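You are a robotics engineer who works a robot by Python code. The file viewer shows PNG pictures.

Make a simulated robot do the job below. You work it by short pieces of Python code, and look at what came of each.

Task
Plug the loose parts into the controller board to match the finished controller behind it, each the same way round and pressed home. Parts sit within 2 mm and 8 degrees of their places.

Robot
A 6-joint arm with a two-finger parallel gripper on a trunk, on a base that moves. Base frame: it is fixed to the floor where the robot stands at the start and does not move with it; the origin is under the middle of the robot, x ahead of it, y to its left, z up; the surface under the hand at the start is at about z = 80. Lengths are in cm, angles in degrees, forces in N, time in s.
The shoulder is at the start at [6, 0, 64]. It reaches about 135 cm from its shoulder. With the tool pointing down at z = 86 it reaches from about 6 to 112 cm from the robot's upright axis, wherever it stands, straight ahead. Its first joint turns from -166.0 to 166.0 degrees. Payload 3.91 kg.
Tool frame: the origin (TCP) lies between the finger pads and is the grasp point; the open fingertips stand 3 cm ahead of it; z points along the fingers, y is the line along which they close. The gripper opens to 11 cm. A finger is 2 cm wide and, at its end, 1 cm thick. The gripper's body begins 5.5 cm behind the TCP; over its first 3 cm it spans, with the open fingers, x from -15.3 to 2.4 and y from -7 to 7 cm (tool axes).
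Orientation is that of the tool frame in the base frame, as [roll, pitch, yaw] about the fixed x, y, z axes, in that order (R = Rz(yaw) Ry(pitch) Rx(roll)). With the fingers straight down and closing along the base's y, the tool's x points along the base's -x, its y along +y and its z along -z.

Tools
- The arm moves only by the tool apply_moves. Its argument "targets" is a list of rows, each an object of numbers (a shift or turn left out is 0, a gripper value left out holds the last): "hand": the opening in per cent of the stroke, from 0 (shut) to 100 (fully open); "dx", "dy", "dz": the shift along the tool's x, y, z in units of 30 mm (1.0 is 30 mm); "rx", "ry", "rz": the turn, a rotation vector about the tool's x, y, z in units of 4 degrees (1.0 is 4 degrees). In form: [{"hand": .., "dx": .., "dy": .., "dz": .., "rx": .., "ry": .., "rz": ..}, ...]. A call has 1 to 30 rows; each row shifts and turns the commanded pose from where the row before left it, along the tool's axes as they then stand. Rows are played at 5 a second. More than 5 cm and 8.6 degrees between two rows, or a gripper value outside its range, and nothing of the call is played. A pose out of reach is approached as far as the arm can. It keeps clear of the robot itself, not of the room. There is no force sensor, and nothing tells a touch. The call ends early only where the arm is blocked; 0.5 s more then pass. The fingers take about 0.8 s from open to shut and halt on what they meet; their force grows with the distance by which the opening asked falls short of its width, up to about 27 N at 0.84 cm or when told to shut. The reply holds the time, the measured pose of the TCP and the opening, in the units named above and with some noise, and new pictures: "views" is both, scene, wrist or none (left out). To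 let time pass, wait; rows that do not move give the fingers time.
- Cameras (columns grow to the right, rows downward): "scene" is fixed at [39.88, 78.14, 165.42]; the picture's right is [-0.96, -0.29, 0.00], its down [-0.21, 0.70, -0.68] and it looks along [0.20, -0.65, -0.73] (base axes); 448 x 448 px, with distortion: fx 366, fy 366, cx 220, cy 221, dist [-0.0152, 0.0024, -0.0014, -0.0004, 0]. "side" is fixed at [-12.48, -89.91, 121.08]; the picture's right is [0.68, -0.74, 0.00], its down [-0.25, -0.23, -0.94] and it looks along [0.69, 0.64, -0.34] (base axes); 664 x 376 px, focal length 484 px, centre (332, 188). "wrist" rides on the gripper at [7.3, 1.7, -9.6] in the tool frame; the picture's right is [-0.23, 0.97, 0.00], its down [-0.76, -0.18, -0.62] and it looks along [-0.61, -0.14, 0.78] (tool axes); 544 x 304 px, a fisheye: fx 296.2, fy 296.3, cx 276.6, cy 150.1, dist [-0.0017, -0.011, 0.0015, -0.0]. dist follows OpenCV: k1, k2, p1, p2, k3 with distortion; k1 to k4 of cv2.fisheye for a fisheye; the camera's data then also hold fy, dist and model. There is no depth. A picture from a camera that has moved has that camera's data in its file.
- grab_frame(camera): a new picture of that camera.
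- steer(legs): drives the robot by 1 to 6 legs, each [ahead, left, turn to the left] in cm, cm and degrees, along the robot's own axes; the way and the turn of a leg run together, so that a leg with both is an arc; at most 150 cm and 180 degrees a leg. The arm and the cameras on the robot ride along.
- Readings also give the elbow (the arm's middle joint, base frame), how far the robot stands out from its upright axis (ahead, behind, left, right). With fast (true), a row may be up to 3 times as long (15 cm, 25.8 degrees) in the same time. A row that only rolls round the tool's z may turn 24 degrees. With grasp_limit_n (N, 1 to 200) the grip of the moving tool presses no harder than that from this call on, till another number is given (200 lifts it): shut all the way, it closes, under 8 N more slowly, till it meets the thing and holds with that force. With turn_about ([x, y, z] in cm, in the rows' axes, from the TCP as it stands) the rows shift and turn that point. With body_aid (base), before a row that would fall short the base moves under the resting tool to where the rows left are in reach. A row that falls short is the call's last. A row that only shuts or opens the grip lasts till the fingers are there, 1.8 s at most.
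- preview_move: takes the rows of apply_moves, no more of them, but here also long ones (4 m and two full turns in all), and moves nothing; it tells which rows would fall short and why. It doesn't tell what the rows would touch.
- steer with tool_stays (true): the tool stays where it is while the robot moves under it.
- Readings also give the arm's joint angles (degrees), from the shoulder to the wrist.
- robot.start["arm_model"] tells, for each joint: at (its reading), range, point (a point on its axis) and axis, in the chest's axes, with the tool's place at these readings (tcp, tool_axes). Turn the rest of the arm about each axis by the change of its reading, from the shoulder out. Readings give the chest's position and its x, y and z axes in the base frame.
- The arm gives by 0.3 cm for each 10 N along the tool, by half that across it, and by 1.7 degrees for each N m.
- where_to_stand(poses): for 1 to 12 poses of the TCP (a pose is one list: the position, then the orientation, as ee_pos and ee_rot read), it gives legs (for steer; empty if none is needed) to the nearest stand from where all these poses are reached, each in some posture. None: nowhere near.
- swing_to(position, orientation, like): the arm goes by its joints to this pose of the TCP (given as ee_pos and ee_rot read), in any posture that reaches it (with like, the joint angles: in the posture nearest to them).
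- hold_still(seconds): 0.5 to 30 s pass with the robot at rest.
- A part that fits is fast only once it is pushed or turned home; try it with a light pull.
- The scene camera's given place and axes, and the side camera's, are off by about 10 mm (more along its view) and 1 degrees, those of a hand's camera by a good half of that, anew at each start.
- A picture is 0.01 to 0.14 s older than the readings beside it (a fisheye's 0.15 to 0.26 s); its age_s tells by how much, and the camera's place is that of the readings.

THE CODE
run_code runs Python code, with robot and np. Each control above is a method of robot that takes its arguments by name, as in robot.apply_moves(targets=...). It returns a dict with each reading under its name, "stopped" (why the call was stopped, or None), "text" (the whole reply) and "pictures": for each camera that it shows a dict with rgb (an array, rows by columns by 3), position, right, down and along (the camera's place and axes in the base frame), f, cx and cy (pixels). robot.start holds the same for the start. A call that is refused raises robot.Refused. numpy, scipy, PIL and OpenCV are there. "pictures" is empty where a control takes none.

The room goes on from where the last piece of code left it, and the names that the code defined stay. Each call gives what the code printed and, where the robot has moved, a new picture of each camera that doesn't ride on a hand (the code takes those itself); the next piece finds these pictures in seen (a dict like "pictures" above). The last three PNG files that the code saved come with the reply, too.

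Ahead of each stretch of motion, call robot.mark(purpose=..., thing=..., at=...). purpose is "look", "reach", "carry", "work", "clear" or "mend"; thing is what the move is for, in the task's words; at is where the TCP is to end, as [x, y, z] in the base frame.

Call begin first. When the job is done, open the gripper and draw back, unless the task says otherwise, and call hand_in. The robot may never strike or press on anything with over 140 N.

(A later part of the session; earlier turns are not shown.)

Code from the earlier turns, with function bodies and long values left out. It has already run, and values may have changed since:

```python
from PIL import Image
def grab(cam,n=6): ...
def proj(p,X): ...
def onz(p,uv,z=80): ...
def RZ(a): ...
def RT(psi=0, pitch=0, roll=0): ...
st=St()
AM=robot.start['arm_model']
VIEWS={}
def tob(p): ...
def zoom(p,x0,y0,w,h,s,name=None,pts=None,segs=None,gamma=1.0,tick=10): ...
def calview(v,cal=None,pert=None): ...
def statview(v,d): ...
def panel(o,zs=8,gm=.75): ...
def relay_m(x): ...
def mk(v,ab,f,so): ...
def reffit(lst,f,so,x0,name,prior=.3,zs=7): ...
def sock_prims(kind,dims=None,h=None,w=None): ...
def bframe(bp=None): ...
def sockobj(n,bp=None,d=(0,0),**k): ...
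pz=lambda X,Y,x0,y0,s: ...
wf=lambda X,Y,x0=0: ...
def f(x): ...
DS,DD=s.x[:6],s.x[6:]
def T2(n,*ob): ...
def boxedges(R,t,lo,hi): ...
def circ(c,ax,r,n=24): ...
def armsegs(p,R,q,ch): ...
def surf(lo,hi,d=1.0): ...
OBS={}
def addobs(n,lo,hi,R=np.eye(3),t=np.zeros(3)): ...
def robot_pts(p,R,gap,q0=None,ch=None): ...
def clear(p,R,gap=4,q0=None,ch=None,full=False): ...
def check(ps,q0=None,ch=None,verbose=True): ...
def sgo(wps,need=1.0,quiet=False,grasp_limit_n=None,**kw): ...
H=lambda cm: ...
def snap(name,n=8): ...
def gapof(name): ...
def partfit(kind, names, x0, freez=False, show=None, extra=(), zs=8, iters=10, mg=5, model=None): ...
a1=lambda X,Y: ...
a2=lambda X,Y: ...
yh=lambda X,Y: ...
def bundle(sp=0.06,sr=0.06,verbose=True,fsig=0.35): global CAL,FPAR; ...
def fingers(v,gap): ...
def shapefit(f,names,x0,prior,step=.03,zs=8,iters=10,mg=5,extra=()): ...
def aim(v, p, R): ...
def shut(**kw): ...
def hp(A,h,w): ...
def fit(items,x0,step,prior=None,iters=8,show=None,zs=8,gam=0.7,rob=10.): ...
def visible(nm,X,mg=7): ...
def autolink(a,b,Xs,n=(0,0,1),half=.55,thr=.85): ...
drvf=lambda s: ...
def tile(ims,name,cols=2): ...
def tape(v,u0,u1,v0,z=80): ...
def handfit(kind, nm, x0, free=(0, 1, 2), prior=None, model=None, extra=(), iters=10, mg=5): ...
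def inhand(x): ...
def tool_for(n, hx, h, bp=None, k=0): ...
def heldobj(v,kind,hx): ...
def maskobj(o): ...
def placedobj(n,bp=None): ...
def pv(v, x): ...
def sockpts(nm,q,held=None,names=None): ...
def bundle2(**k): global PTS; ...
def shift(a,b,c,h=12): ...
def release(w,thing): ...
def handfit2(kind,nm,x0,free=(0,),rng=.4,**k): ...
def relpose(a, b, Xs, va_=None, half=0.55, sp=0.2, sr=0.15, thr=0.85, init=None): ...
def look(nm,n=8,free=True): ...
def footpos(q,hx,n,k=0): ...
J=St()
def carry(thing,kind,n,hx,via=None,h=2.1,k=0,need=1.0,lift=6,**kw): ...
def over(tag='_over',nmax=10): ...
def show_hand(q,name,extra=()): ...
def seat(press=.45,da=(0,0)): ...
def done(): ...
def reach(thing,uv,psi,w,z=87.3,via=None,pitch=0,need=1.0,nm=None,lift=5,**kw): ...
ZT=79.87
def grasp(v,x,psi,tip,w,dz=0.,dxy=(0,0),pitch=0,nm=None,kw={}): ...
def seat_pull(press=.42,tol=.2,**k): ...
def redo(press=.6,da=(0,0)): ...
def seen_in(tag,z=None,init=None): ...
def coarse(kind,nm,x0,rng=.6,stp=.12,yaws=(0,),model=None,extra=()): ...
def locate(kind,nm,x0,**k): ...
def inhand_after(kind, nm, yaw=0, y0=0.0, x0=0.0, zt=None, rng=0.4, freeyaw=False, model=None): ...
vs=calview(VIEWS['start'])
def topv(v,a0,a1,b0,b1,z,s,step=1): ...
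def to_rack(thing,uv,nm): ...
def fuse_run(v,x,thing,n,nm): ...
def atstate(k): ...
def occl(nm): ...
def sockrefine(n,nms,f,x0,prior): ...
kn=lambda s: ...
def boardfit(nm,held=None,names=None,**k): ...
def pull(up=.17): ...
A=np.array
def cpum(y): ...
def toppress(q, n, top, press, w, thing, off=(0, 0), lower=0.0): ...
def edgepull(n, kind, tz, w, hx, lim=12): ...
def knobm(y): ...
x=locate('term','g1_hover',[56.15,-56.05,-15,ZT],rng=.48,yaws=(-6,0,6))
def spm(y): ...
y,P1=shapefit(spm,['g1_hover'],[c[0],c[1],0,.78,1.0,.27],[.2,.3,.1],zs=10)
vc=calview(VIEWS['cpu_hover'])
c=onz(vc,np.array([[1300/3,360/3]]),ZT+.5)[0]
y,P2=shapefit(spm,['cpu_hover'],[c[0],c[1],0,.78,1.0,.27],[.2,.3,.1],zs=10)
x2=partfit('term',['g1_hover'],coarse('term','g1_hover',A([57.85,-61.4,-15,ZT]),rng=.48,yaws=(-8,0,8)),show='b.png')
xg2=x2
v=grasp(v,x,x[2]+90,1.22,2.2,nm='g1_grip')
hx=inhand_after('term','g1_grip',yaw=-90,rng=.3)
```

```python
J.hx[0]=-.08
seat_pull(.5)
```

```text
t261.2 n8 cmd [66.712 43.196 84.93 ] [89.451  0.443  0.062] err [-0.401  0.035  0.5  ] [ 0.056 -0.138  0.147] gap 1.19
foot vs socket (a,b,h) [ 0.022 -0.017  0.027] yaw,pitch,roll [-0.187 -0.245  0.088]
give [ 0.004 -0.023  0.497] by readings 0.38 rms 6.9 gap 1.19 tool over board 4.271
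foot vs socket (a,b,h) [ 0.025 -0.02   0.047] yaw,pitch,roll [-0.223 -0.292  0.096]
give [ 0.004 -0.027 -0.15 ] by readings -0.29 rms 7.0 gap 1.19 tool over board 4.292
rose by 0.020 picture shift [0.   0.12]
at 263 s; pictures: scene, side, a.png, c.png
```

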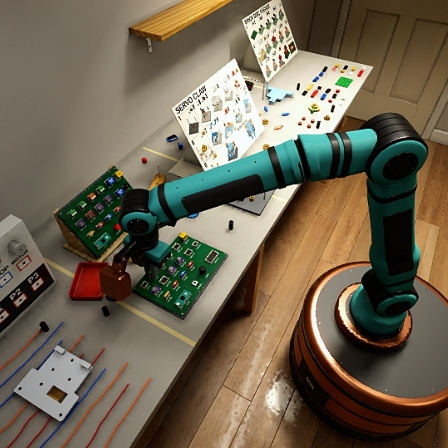

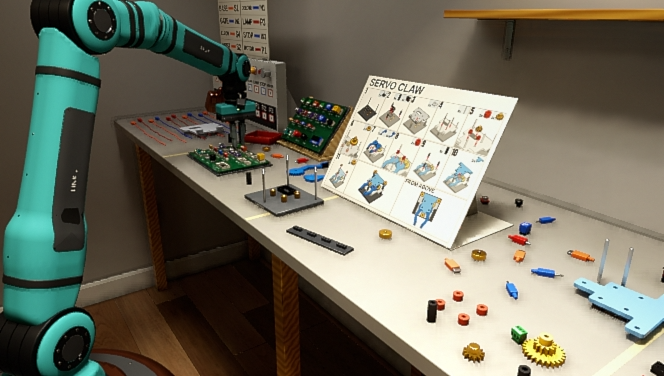

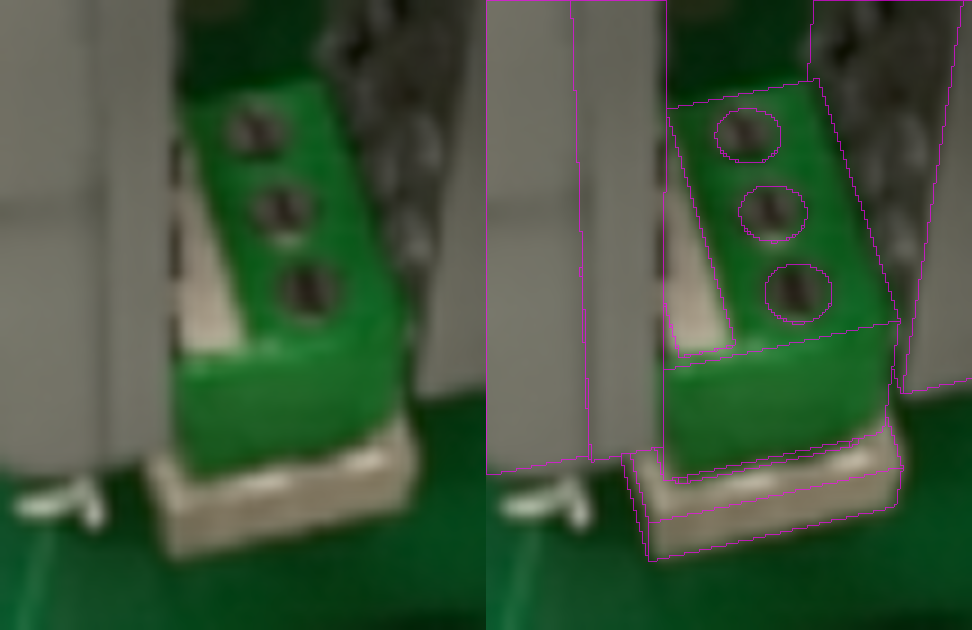

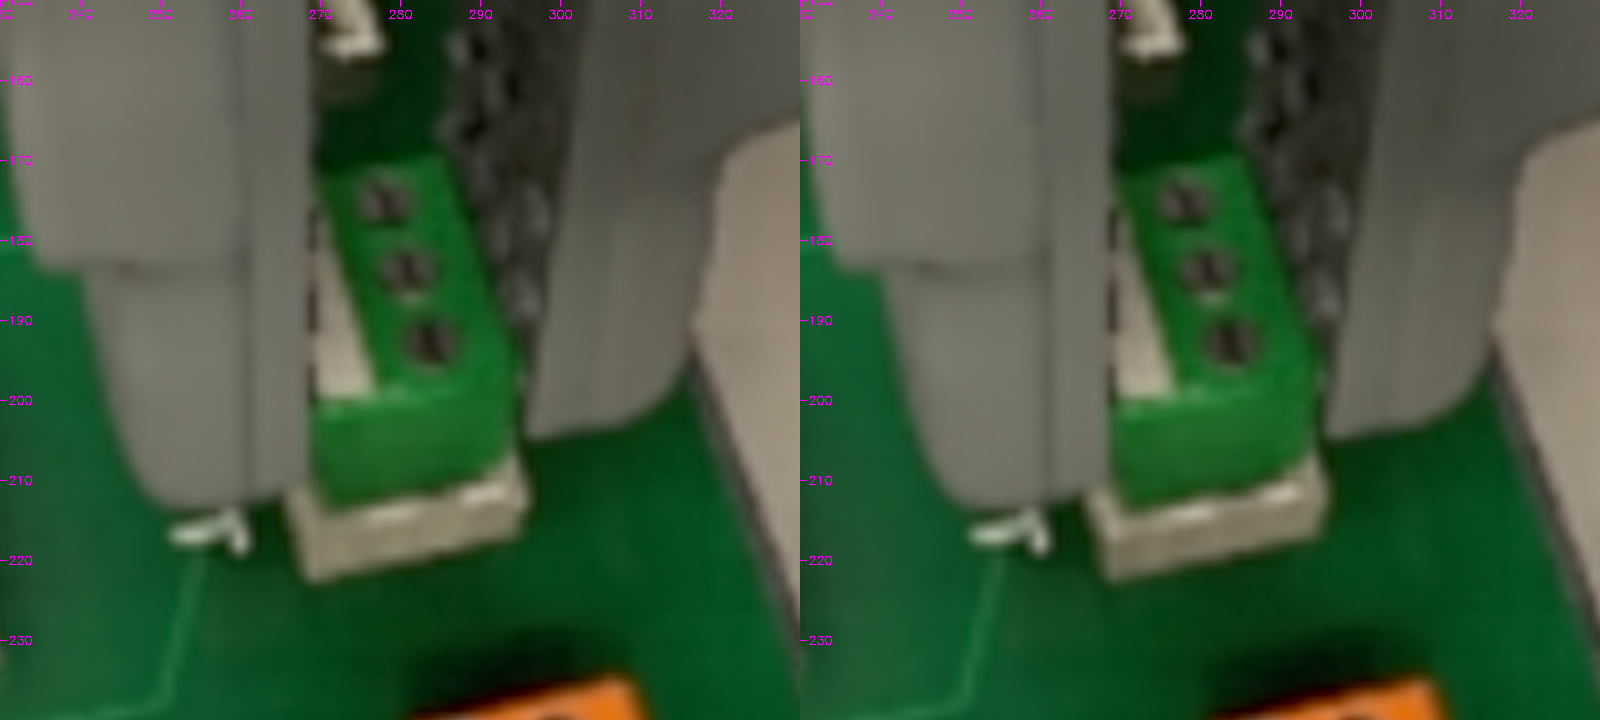

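```python
done()
v=reach('green terminal',xg2[:2],xg2[2]+90,2.3,z=87.0,via=[(st.p+[0,0,6],None),((59,12,94),RT(87),H(2.3)),((57.5,-26,94),RT(80))],nm='g2_hover',need=1.0)
x=locate('term','g2_hover',xg2,rng=.36)
Image.fromarray(np.clip(v['rgb'],0,255).astype(np.uint8)).resize((1632,912)).save('a.png')
tile([zoom(v,220,180,130,124,9,gamma=.6)],'c.png')
```

```text
rows 30 nearest [(1.3, 'finger', 'gear', 29), (2.4, 'finger', 'pin0', 10), (2.9, 'finger', 'pin1', 13)] joint margin 37 ik 0.00
t270.9 n30 cmd [ 57.799 -61.485  86.92 ] [75.12 -0.    0.  ] err [0.215 0.177 0.23 ] [0.122 0.071 0.28 ] gap 2.27
term [ 57.57  -61.519 -15.022  79.87 ] sd [0.004 0.007 0.42 ] rms 5.2
at 271 s; pictures: scene, side, b.png, a.png, c.png
```

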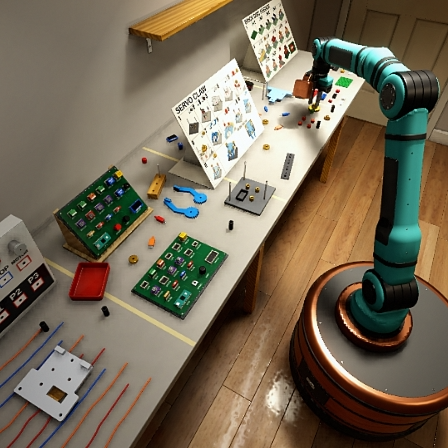

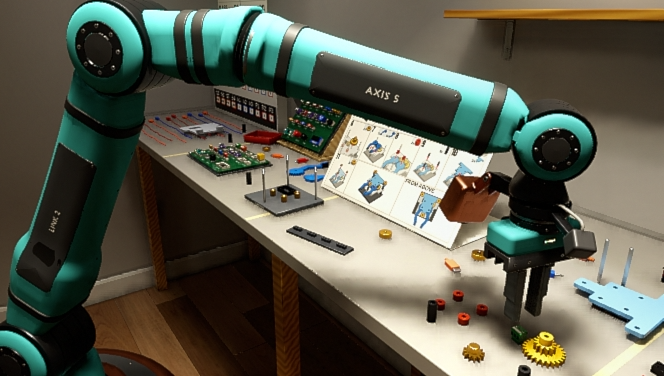

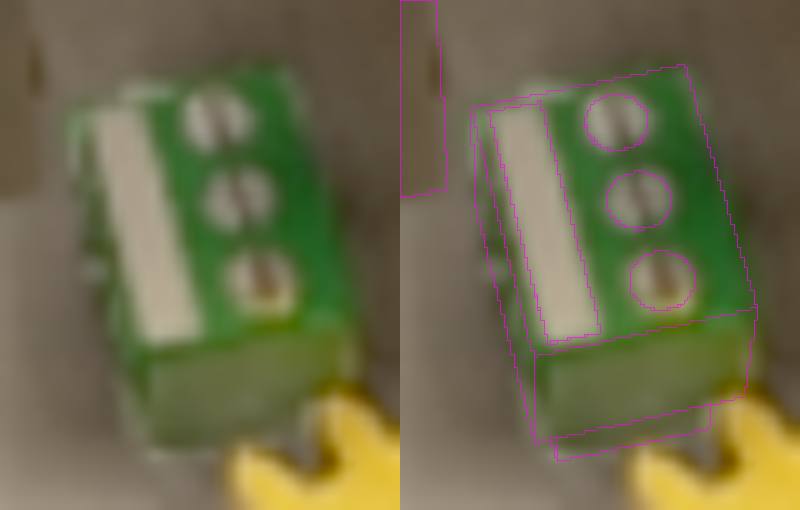

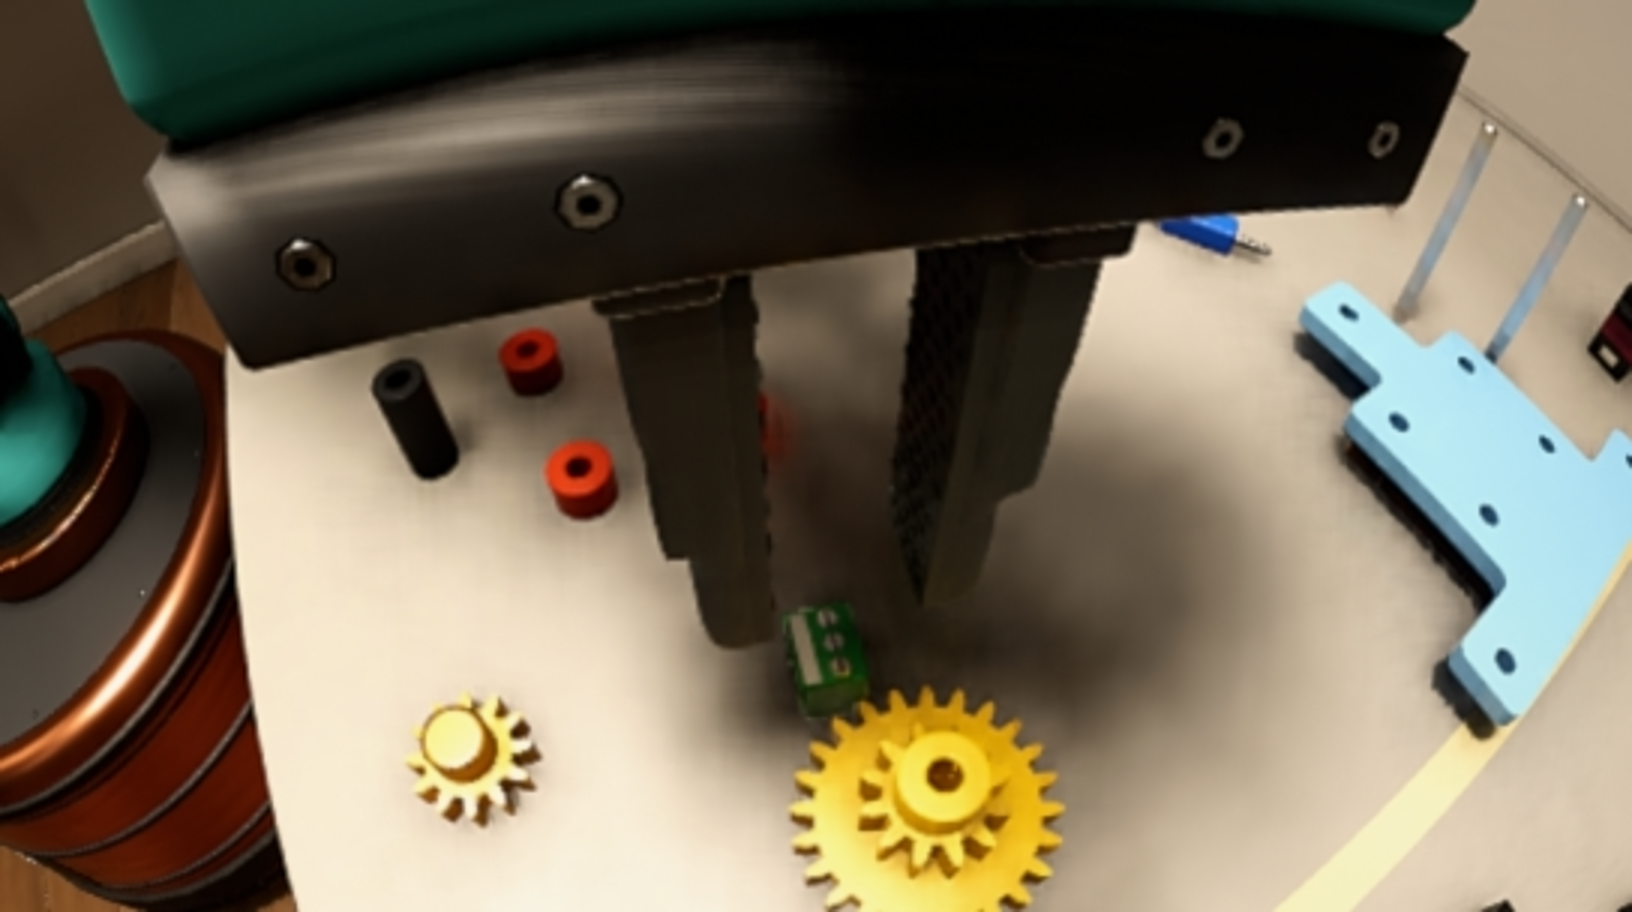

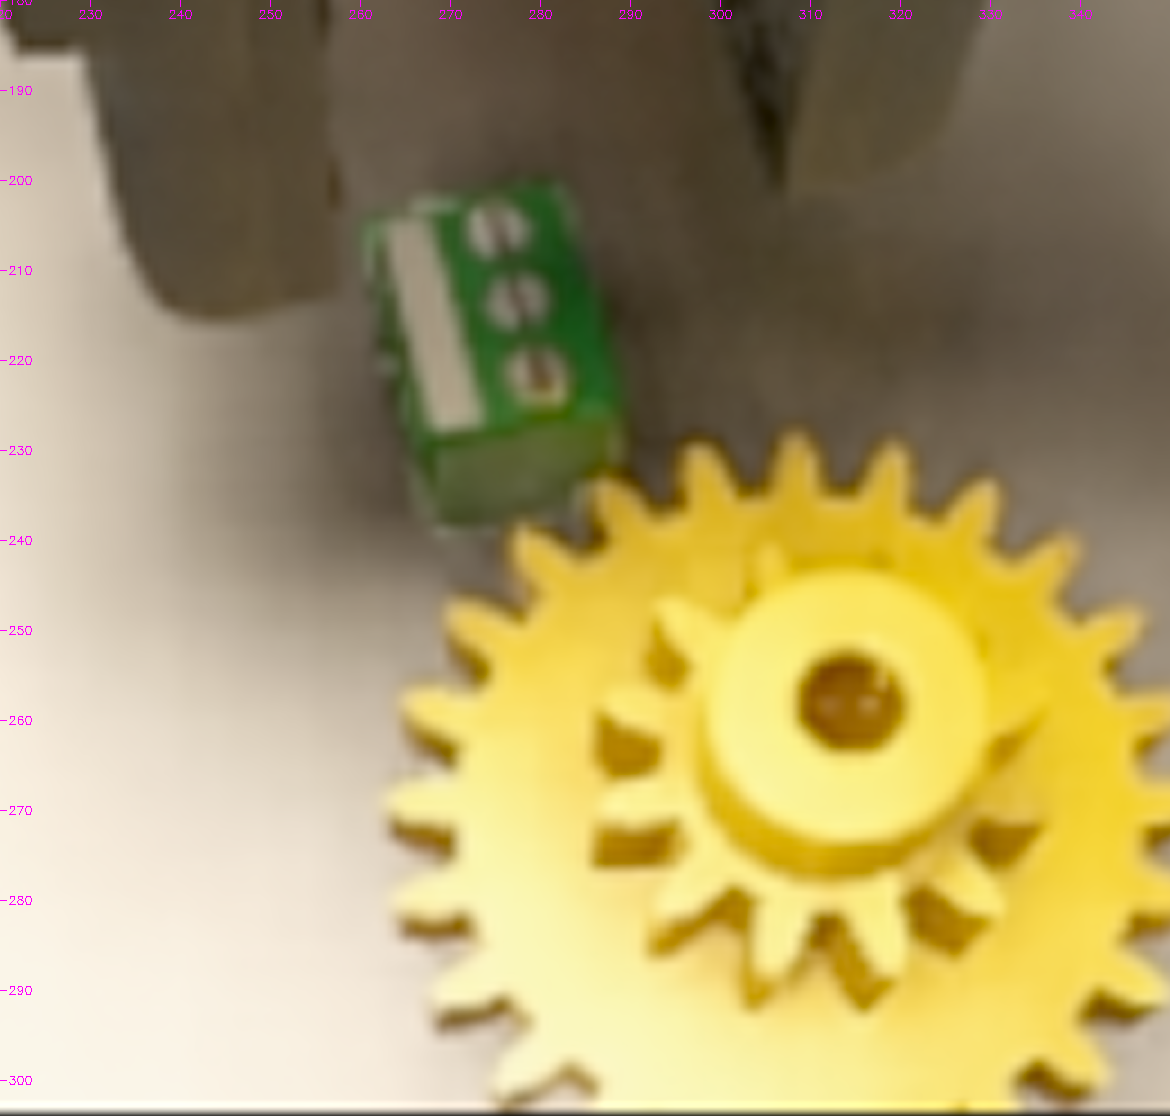

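```python
c=(onz(v,A([[308,228],[297,229],[319,229],[287,233]]),ZT+.8)-[x[0],x[1],0])@RZ(x[2]);print(c)
v=grasp(v,x,x[2]+90,1.2,2.1,dxy=(RZ(x[2])@[0,.08,0])[:2],nm='g2_grip')
hx=inhand_after('term','g2_grip',yaw=-90,x0=-.08,rng=.3)
```

```text
[[ 1.847 -0.851 80.67 ]
 [ 1.195 -0.751 80.67 ]
 [ 2.464 -1.081 80.67 ]
 [ 0.557 -0.859 80.67 ]]
t273.4 n1 cmd [ 57.634 -61.52   83.993] [74.76  -0.014  0.045] err [0.277 0.17  0.117] [0.2   0.303 0.041] gap 1.19
in hand [ -0.015   0.    -90.      4.239  -0.014] slide [-0.016] tips over foot 1.24 rms 5.6 gap 1.19
at 274 s; pictures: scene, side, c.png
```

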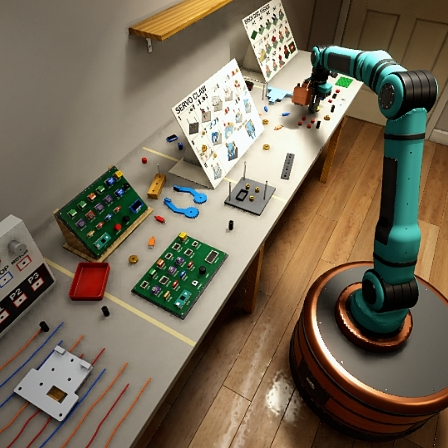

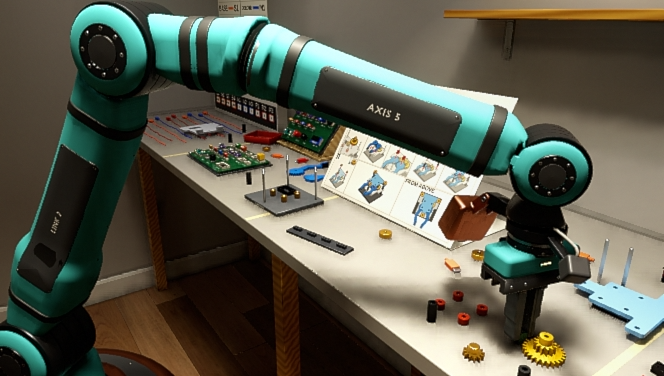

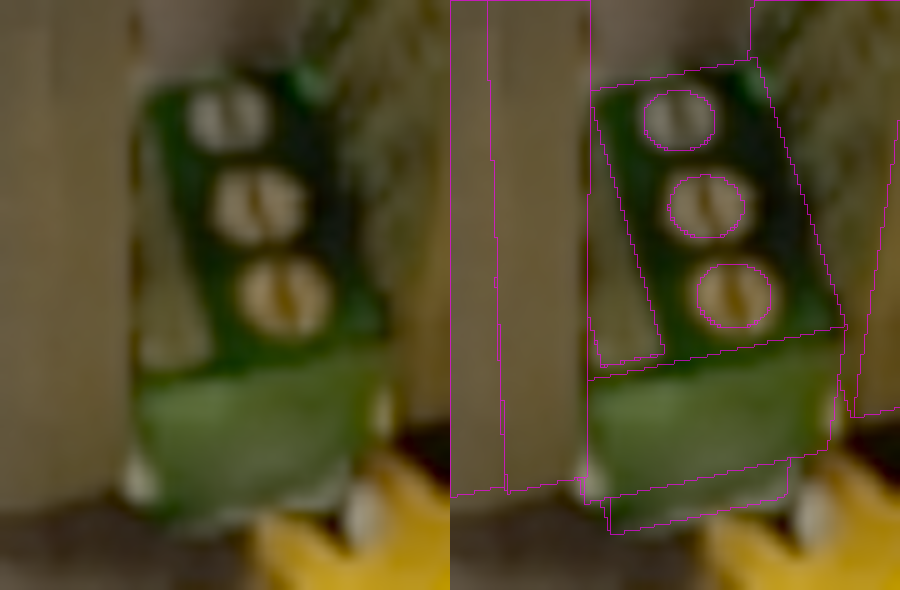

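```python
OBS.pop('gear');addobs('gear',(57,-66.3,80),(59.6,-63.6,82.6))
q=carry('green terminal','term','out4',hx,via=[(st.p+[0,.3,7],None),((57.5,-26,95.4),RT(82)),((59,10,95.4),RT(88))],need=.8)
h2=handfit('term',J.nm,J.hx,free=(0,1))
```

```text
rows 28 nearest [(0.9, 'finger', 'gear', 0), (4.2, 'finger', 'pin0', 17), (4.8, 'finger', 'pin1', 14)] joint margin 37 ik 0.00
t280.7 n28 cmd [66.563 35.868 87.506] [89.851 -0.014  0.   ] err [-0.136  0.374  0.044] [0.014 0.4   0.149] gap 1.19
board 10 [ 0.02   0.106 -0.054 -0.072 -0.031 -0.069] sd [0.003 0.003 0.004 0.026 0.021 0.012] rms 7.1
gap 1.19 seen-cmd [-0.133  0.161  0.023]
foot vs socket (a,b,h) [-0.043  0.158  2.044] yaw,pitch,roll [ 0.082  0.467 -0.033]
in hand [ -0.098   0.02  -90.      4.239  -0.014] sd [0.008 0.004] rms 6.4
at 281 s; pictures: scene, side, b.png, a.png
```

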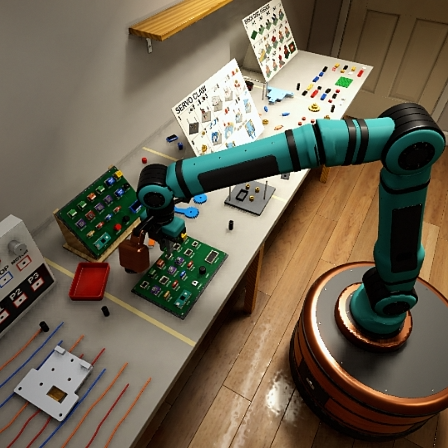

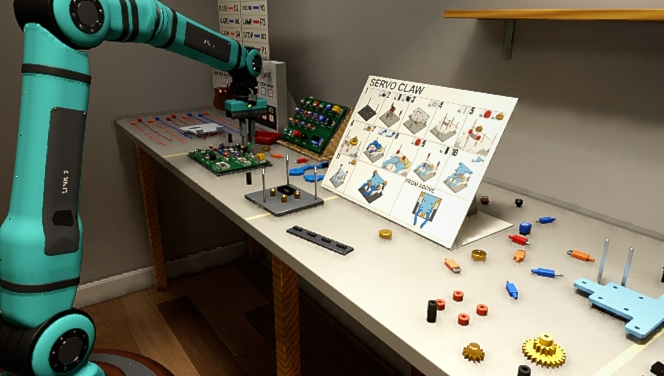

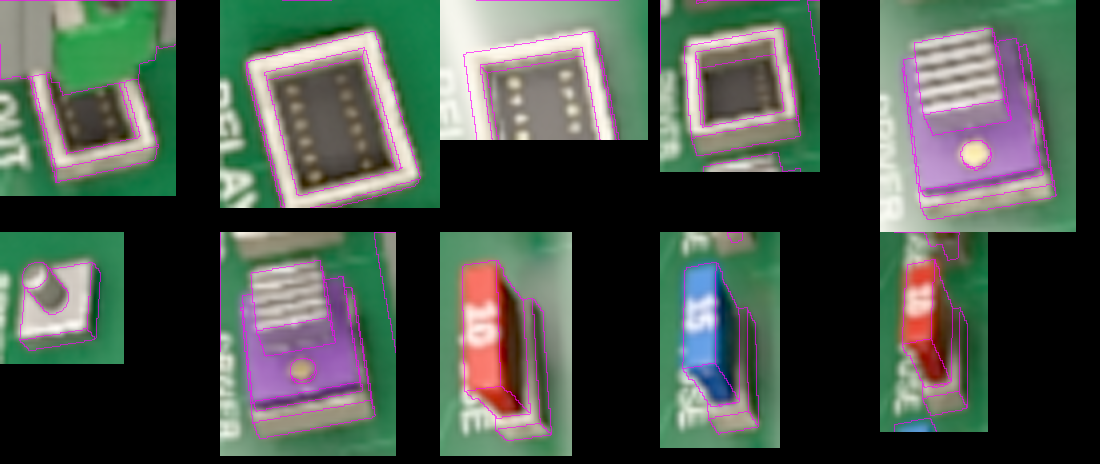

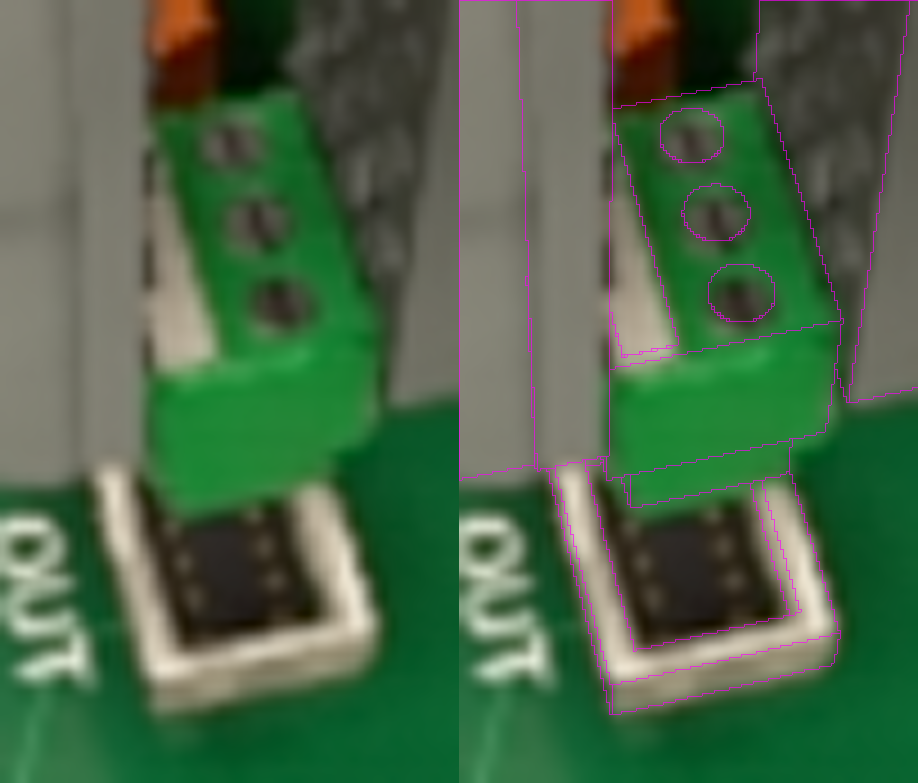

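```python
h3=handfit('term',J.nm,h2,free=(0,4),prior=[.5,.1,3,.2,10]);a=panel(fit.out[0],9)
h4=handfit('term','out2_over',[-.08,0,-90,4.244,.16],free=(0,4),prior=[.5,.1,3,.2,10]);b=panel(fit.out[0],9)
h5=handfit('term','g2_grip',h2,free=(0,4),prior=[.5,.1,3,.2,10]);c=panel(fit.out[0],9)
tile([zoom(VIEWS[k],255,160,55,65,11,gamma=.6) for k in('g2_grip','out4_over','out2_over')],'a.png',cols=3)
tile(a+b+c,'b.png',cols=4)
print(shift('out2_over','out4_over',(281,186),10),shift('g2_grip','out4_over',(281,186),10),shift('g1_grip','out2_over',(281,186),10))
```

```text
in hand [ -0.079   0.02  -90.      4.239  -0.714] sd [0.015 0.582] rms 6.6
in hand [ -0.116   0.    -90.      4.244   1.212] sd [0.016 0.637] rms 6.8
in hand [  0.007   0.02  -90.      4.239  -0.97 ] sd [0.023 0.807] rms 5.7
(np.float64(0.0), np.float64(0.5), 0.98) (np.float64(-2.0), np.float64(-7.0), 0.35) (np.float64(-7.0), np.float64(5.75), 0.44)
at 281 s; pictures: a.png, b.png
```

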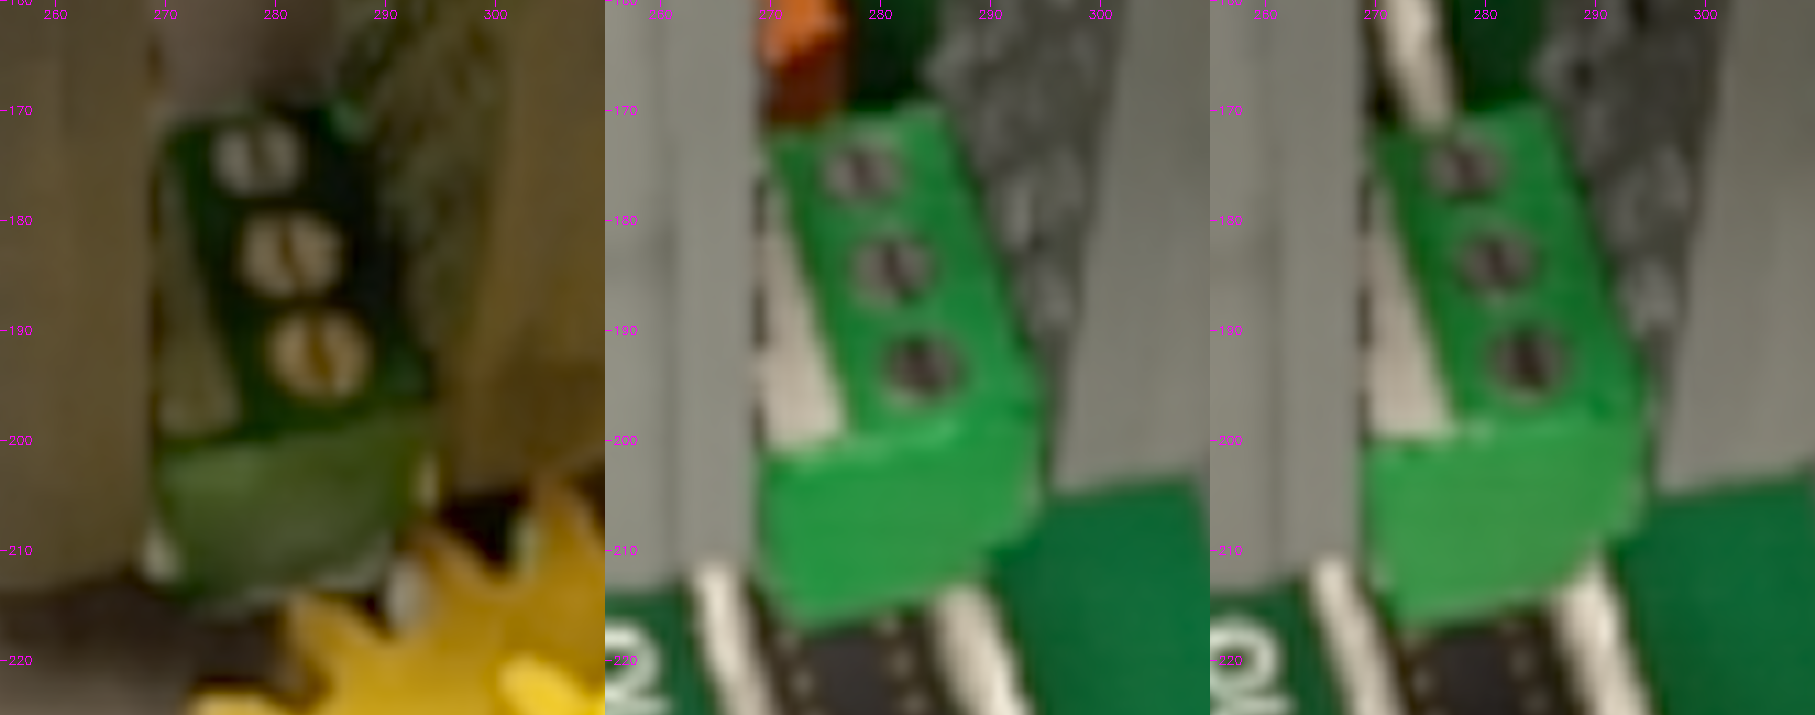

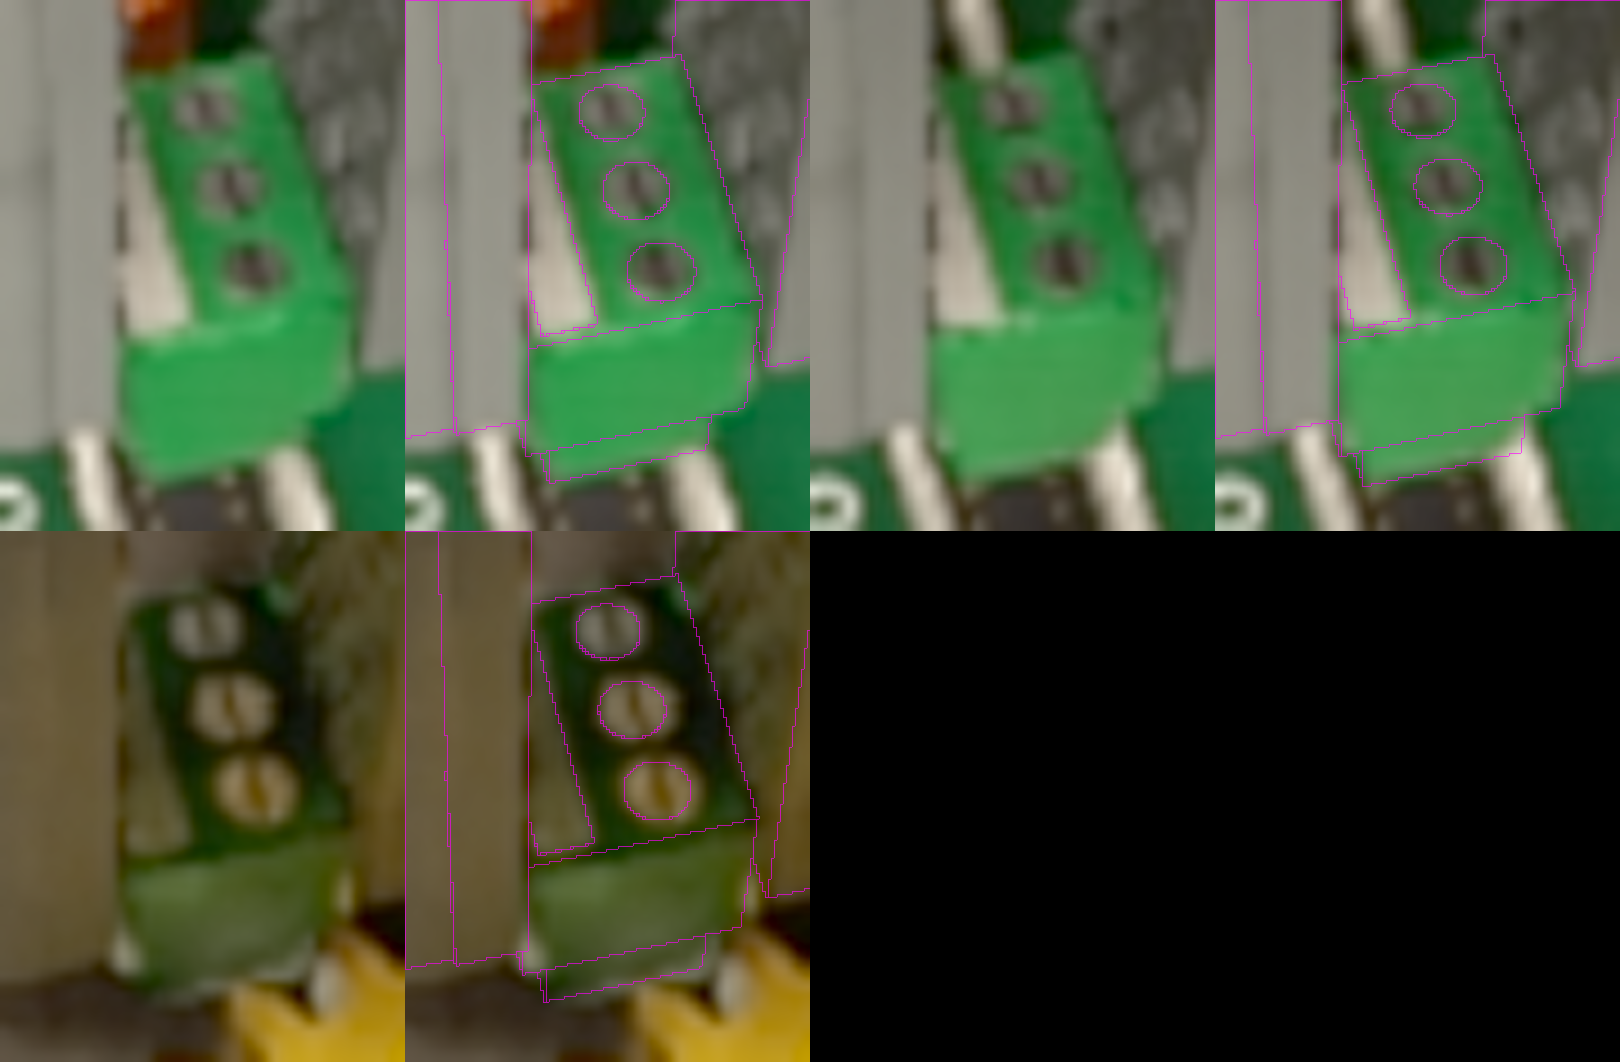

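```python
J.hx[0]=-.1
seat_pull(.5)
```

```text
t283.3 n8 cmd [66.571 35.792 84.993] [89.769  0.02   0.467] err [-0.296  0.152  0.427] [-0.219  0.367  0.231] gap 1.19
foot vs socket (a,b,h) [-0.005 -0.043 -0.024] yaw,pitch,roll [ 0.095 -0.005 -0.189]
give [-0.005 -0.029  0.446] by readings 0.29 rms 7.0 gap 1.19 tool over board 4.215
foot vs socket (a,b,h) [-0.004 -0.041 -0.022] yaw,pitch,roll [ 0.107  0.019 -0.289]
give [-0.003 -0.02  -0.168] by readings -0.33 rms 7.1 gap 1.19 tool over board 4.217
rose by 0.002 picture shift [0. 0.]
at 285 s; pictures: scene, side, a.png, c.png
```

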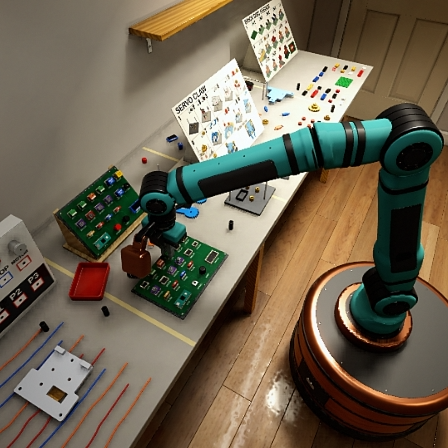

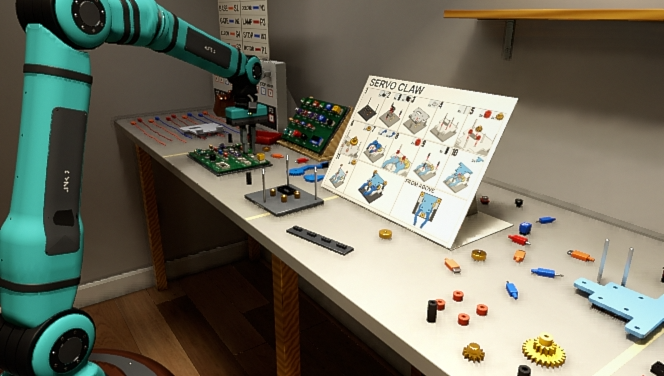

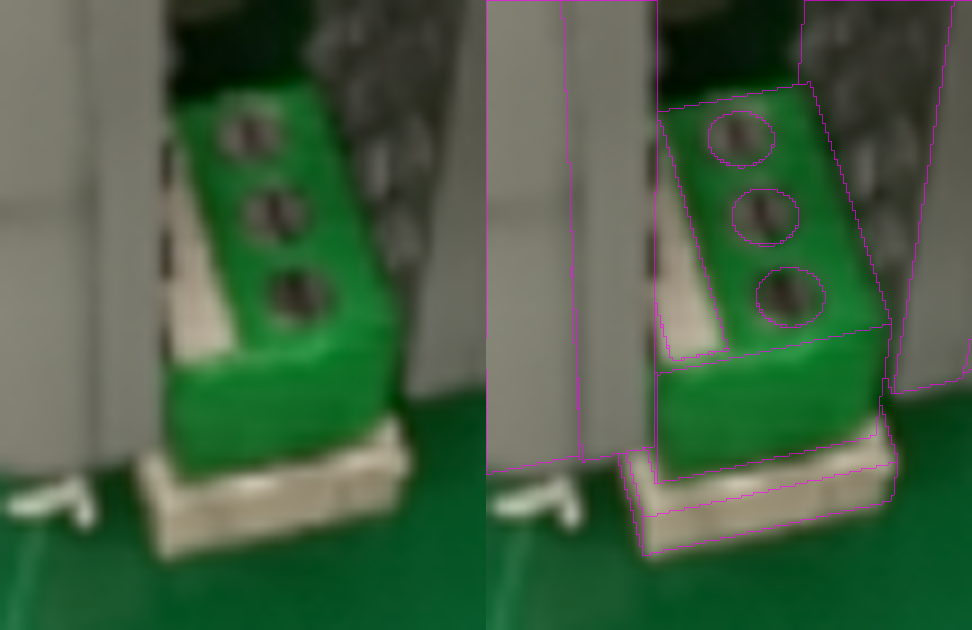

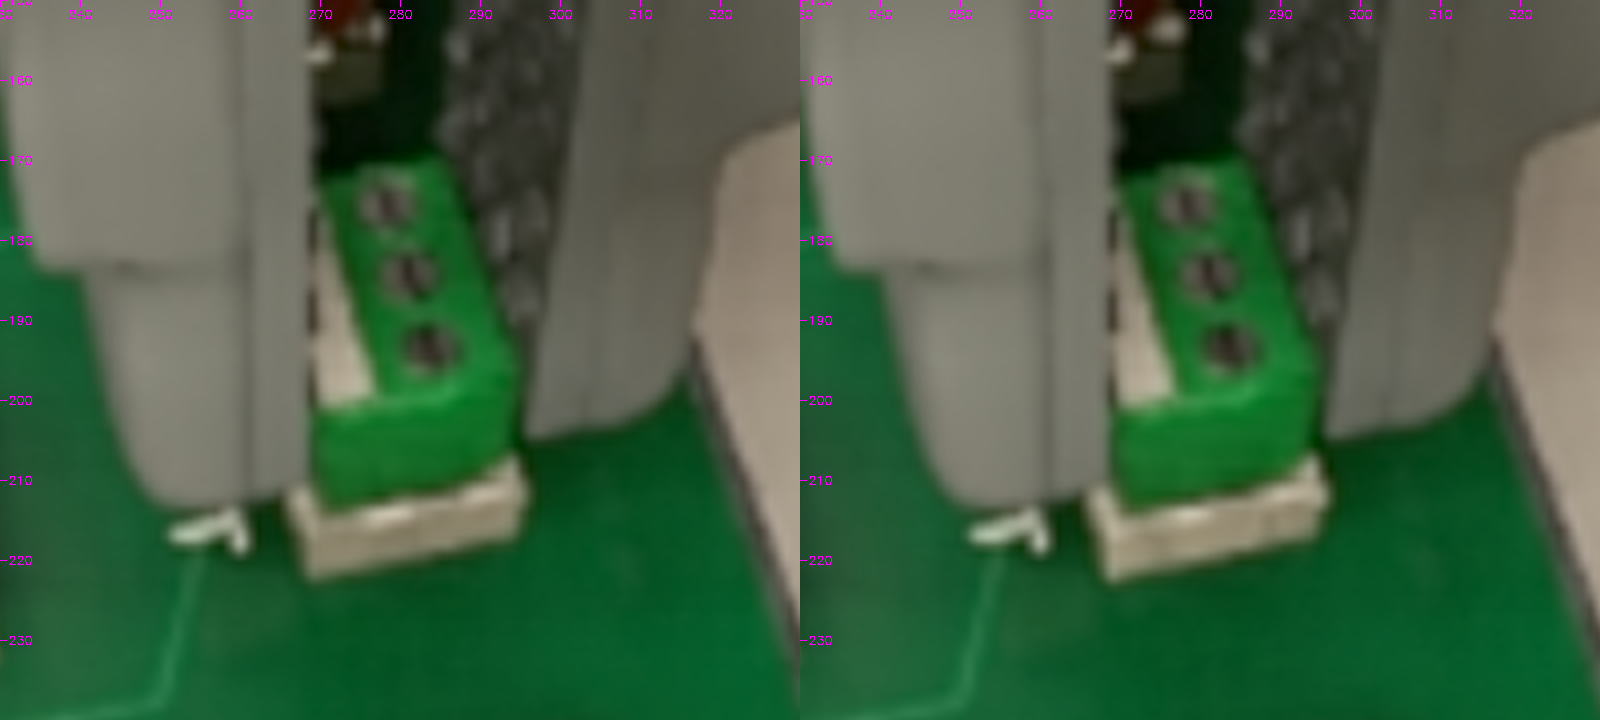

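```python
print(st.last['text'][:1500])
print(AM)
sc=statview(tob(grab('scene',12)),DS);sdv=statview(tob(grab('side',12)),DD)
tile([zoom(sc,130,95,110,105,9,gamma=.55),zoom(sdv,430,165,140,105,8,gamma=.7)],'a.png')
vk=calview(VIEWS['kb_hover']);tile([zoom(vk,440,40,104,130,9,gamma=.7)],'b.png')
```

```text
time_s: 285.1
ee_pos: [72.3, 21.39, 85.43]
ee_rot: [-179.9, -0.3, -102.0]
finger_gap: 1.19
joint angles: [-18.0, 11.6, 0.0, 98.8, -0.4, 69.5, -59.8]
elbow: [21.72, 5.03, 120.95]
robot x, y, heading: [0.27, -0.11, 0.1]
stands out: [78.6, 30.5, 37.5, 30.5]
chest position: [6.26, 0.07, 63.85]
chest axes: [[1.0, 0.0, -0.0041], [0.0, 1.0, -0.0009], [0.0041, 0.0009, 1.0]]
{'at': [50.66, -5.27, 0.0, 98.05, 0.04, 87.17, -50.63], 'range': [[-164.0, 164.0], [-84.0, 118.0], [0.0, 0.0], [2.0, 147.0], [-164.0, 164.0], [-115.0, 115.0], [-172.0, 172.0]], 'point': [[-0.1, 0.06, -14.94], [-0.13, 0.08, 0.06], [-1.2, 1.37, 17.77], [-0.78, 0.81, 59.52], [10.44, -12.88, 63.33], [34.01, -41.63, 61.61], [34.03, -41.64, 54.61]], 'axis': [[0.002, -0.0013, -1.0], [0.7734, 0.634, 0.0007], [0.0, 0.0, 0.0], [0.7734, 0.634, 0.0007], [0.6333, -0.7725, -0.0461], [0.7734, 0.6339, 0.0014], [0.0032, -0.0016, -1.0]], 'slides': [False, False, False, False, False, False, False], 'tcp': [34.07, -41.66, 41.11], 'tool_axes': [[-1.0, 0.0005, -0.0032], [0.0005, 1.0, -0.0016], [0.0032, -0.0016, -1.0]]}
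at 285 s; pictures: a.png, b.png
```

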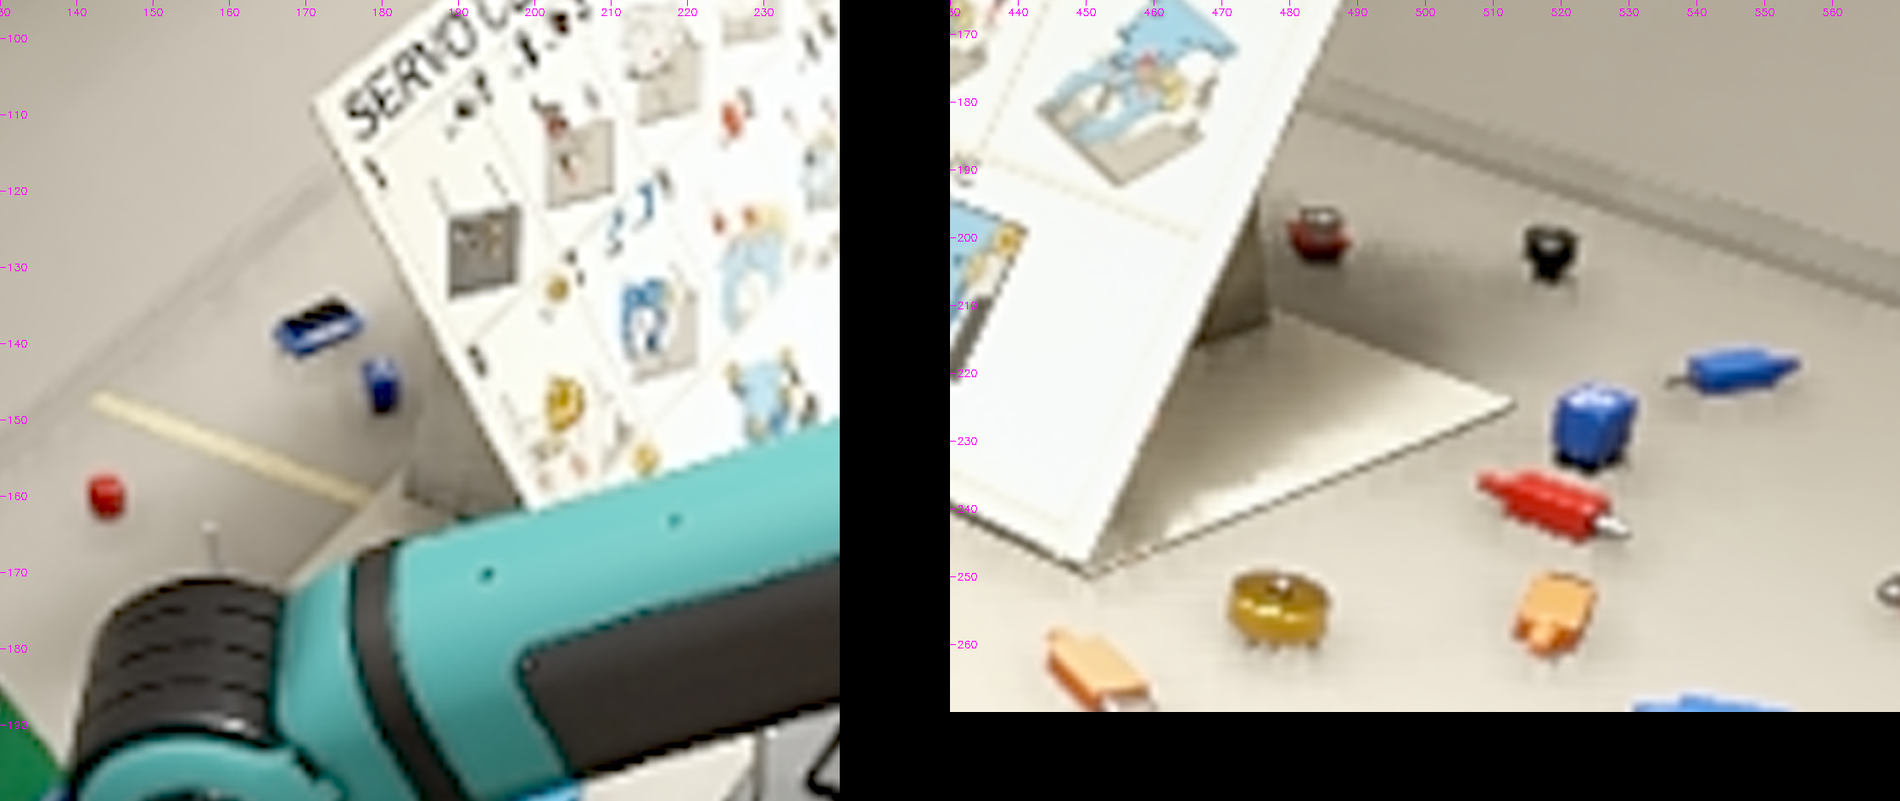

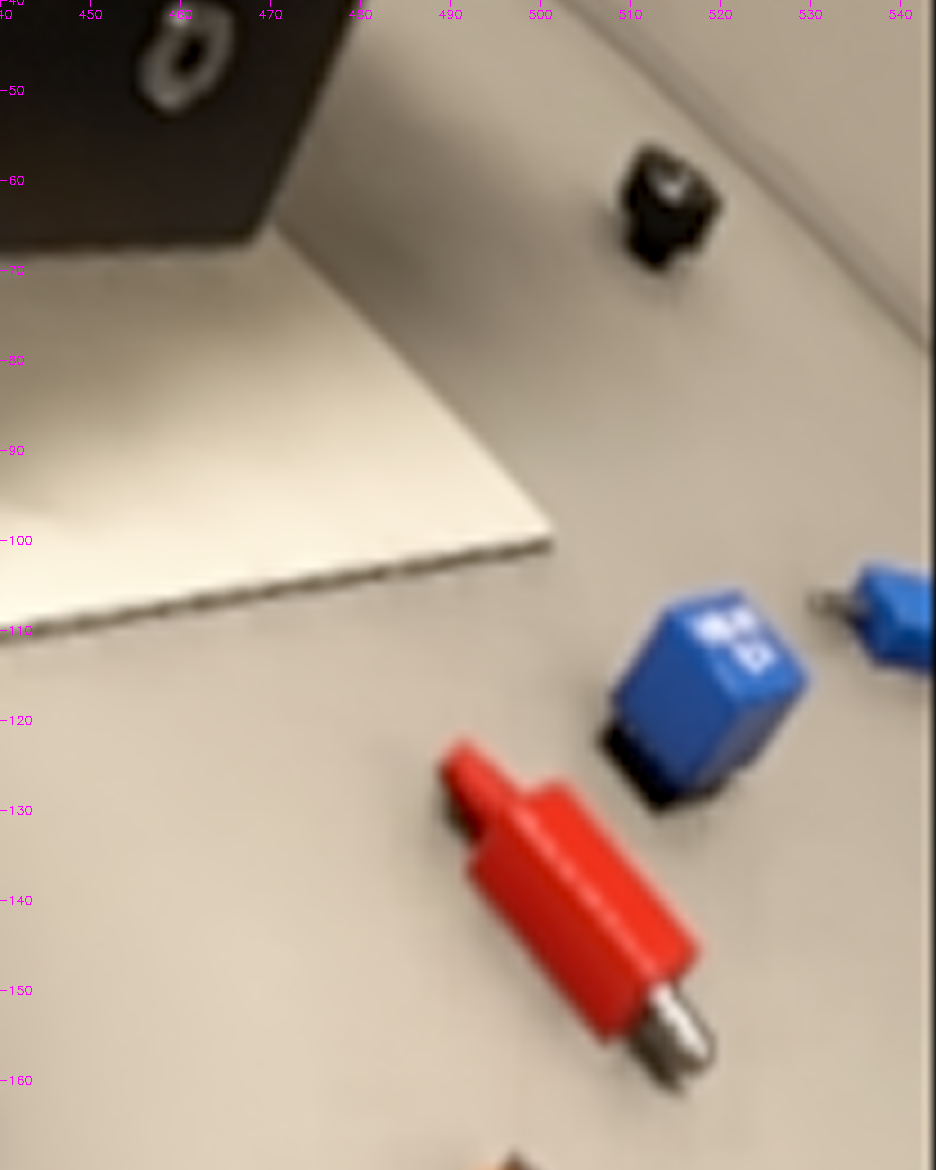

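```python
REM=dict(relB=(87.3,-42.5),knob=(100.5,2.7),oled=(99.7,-14.2),relA=(93.5,-10.9),term3=(95,-20.6),drvR=(95.2,-26.8),buz=(99.6,-32.7))
def occl(c,X):
    for n in('poster','prop'):
        Ro,t,lo,hi=OBS[n];a=(c-t)@Ro;b=(X-t)@Ro
        if a[2]*b[2]<0:
            q=a+(b-a)*a[2]/(a[2]-b[2])
            if lo[0]<q[0]<hi[0] and lo[1]<q[1]<hi[1]: return True
    return False
for k,uv in REM.items():
    X=np.r_[uv,81];L=[]
    for nm in VIEWS:
        try: v=calview(VIEWS[nm])
        except Exception: continue
        d=X-v['position']
        if d@v['along']<=0: continue
        c=proj(v,X)[0]
        if 0<c[0]<544 and 0<c[1]<304 and not occl(v['position'],X) and (visible(nm,X,2) or c[0]>480 or c[0]<40): L.append((round(np.linalg.norm(d)),nm,np.round(c).tolist()))
    print(k,sorted(L)[:6],'scene',not occl(sc['position'],X),'side',not occl(sdv['position'],X))
print(vs['position'],vs['along'])
Image.fromarray(np.clip(vs['rgb'],0,255).astype(np.uint8)).resize((1632,912),Image.BICUBIC).save('a.png')
```

```text
relB [(33, 'kb_grip', [530.0, 97.0]), (34, 'kb_hover', [518.0, 121.0]), (58, 'start', [316.0, 72.0])] scene False side True
knob [(52, 'C1', [470.0, 131.0]), (64, 'fuse2_over', [2.0, 50.0]), (66, 'fuse1_in', [4.0, 33.0]), (66, 'fuse1_pull', [4.0, 33.0]), (67, 'fuse1_over', [10.0, 39.0])] scene True side False
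oled [(56, 'C2', [495.0, 132.0]), (65, 'C1', [522.0, 121.0]), (71, 'fuse4_in', [20.0, 18.0]), (71, 'fuse4_over', [23.0, 27.0]), (71, 'fuse4_pull', [20.0, 18.0]), (74, 'fuse3_in', [25.0, 11.0])] scene True side False
relA [(50, 'C2', [510.0, 154.0]), (60, 'C1', [537.0, 140.0]), (64, 'out3_over', [498.0, 1.0]), (65, 'fuse4_in', [37.0, 15.0]), (65, 'fuse4_over', [39.0, 25.0]), (65, 'fuse4_pull', [37.0, 15.0])] scene True side False
term3 [(59, 'C2', [530.0, 140.0]), (73, 'out3_over', [517.0, 3.0])] scene False side False
drvR [(65, 'C2', [543.0, 134.0])] scene False side True
buz [(47, 'kb_grip', [521.0, 44.0]), (48, 'kb_hover', [515.0, 62.0]), (71, 'C2', [539.0, 120.0])] scene False side True
[ 40.537 -32.07  114.357] [ 0.627 -0.009 -0.779]
at 285 s; pictures: a.png
```

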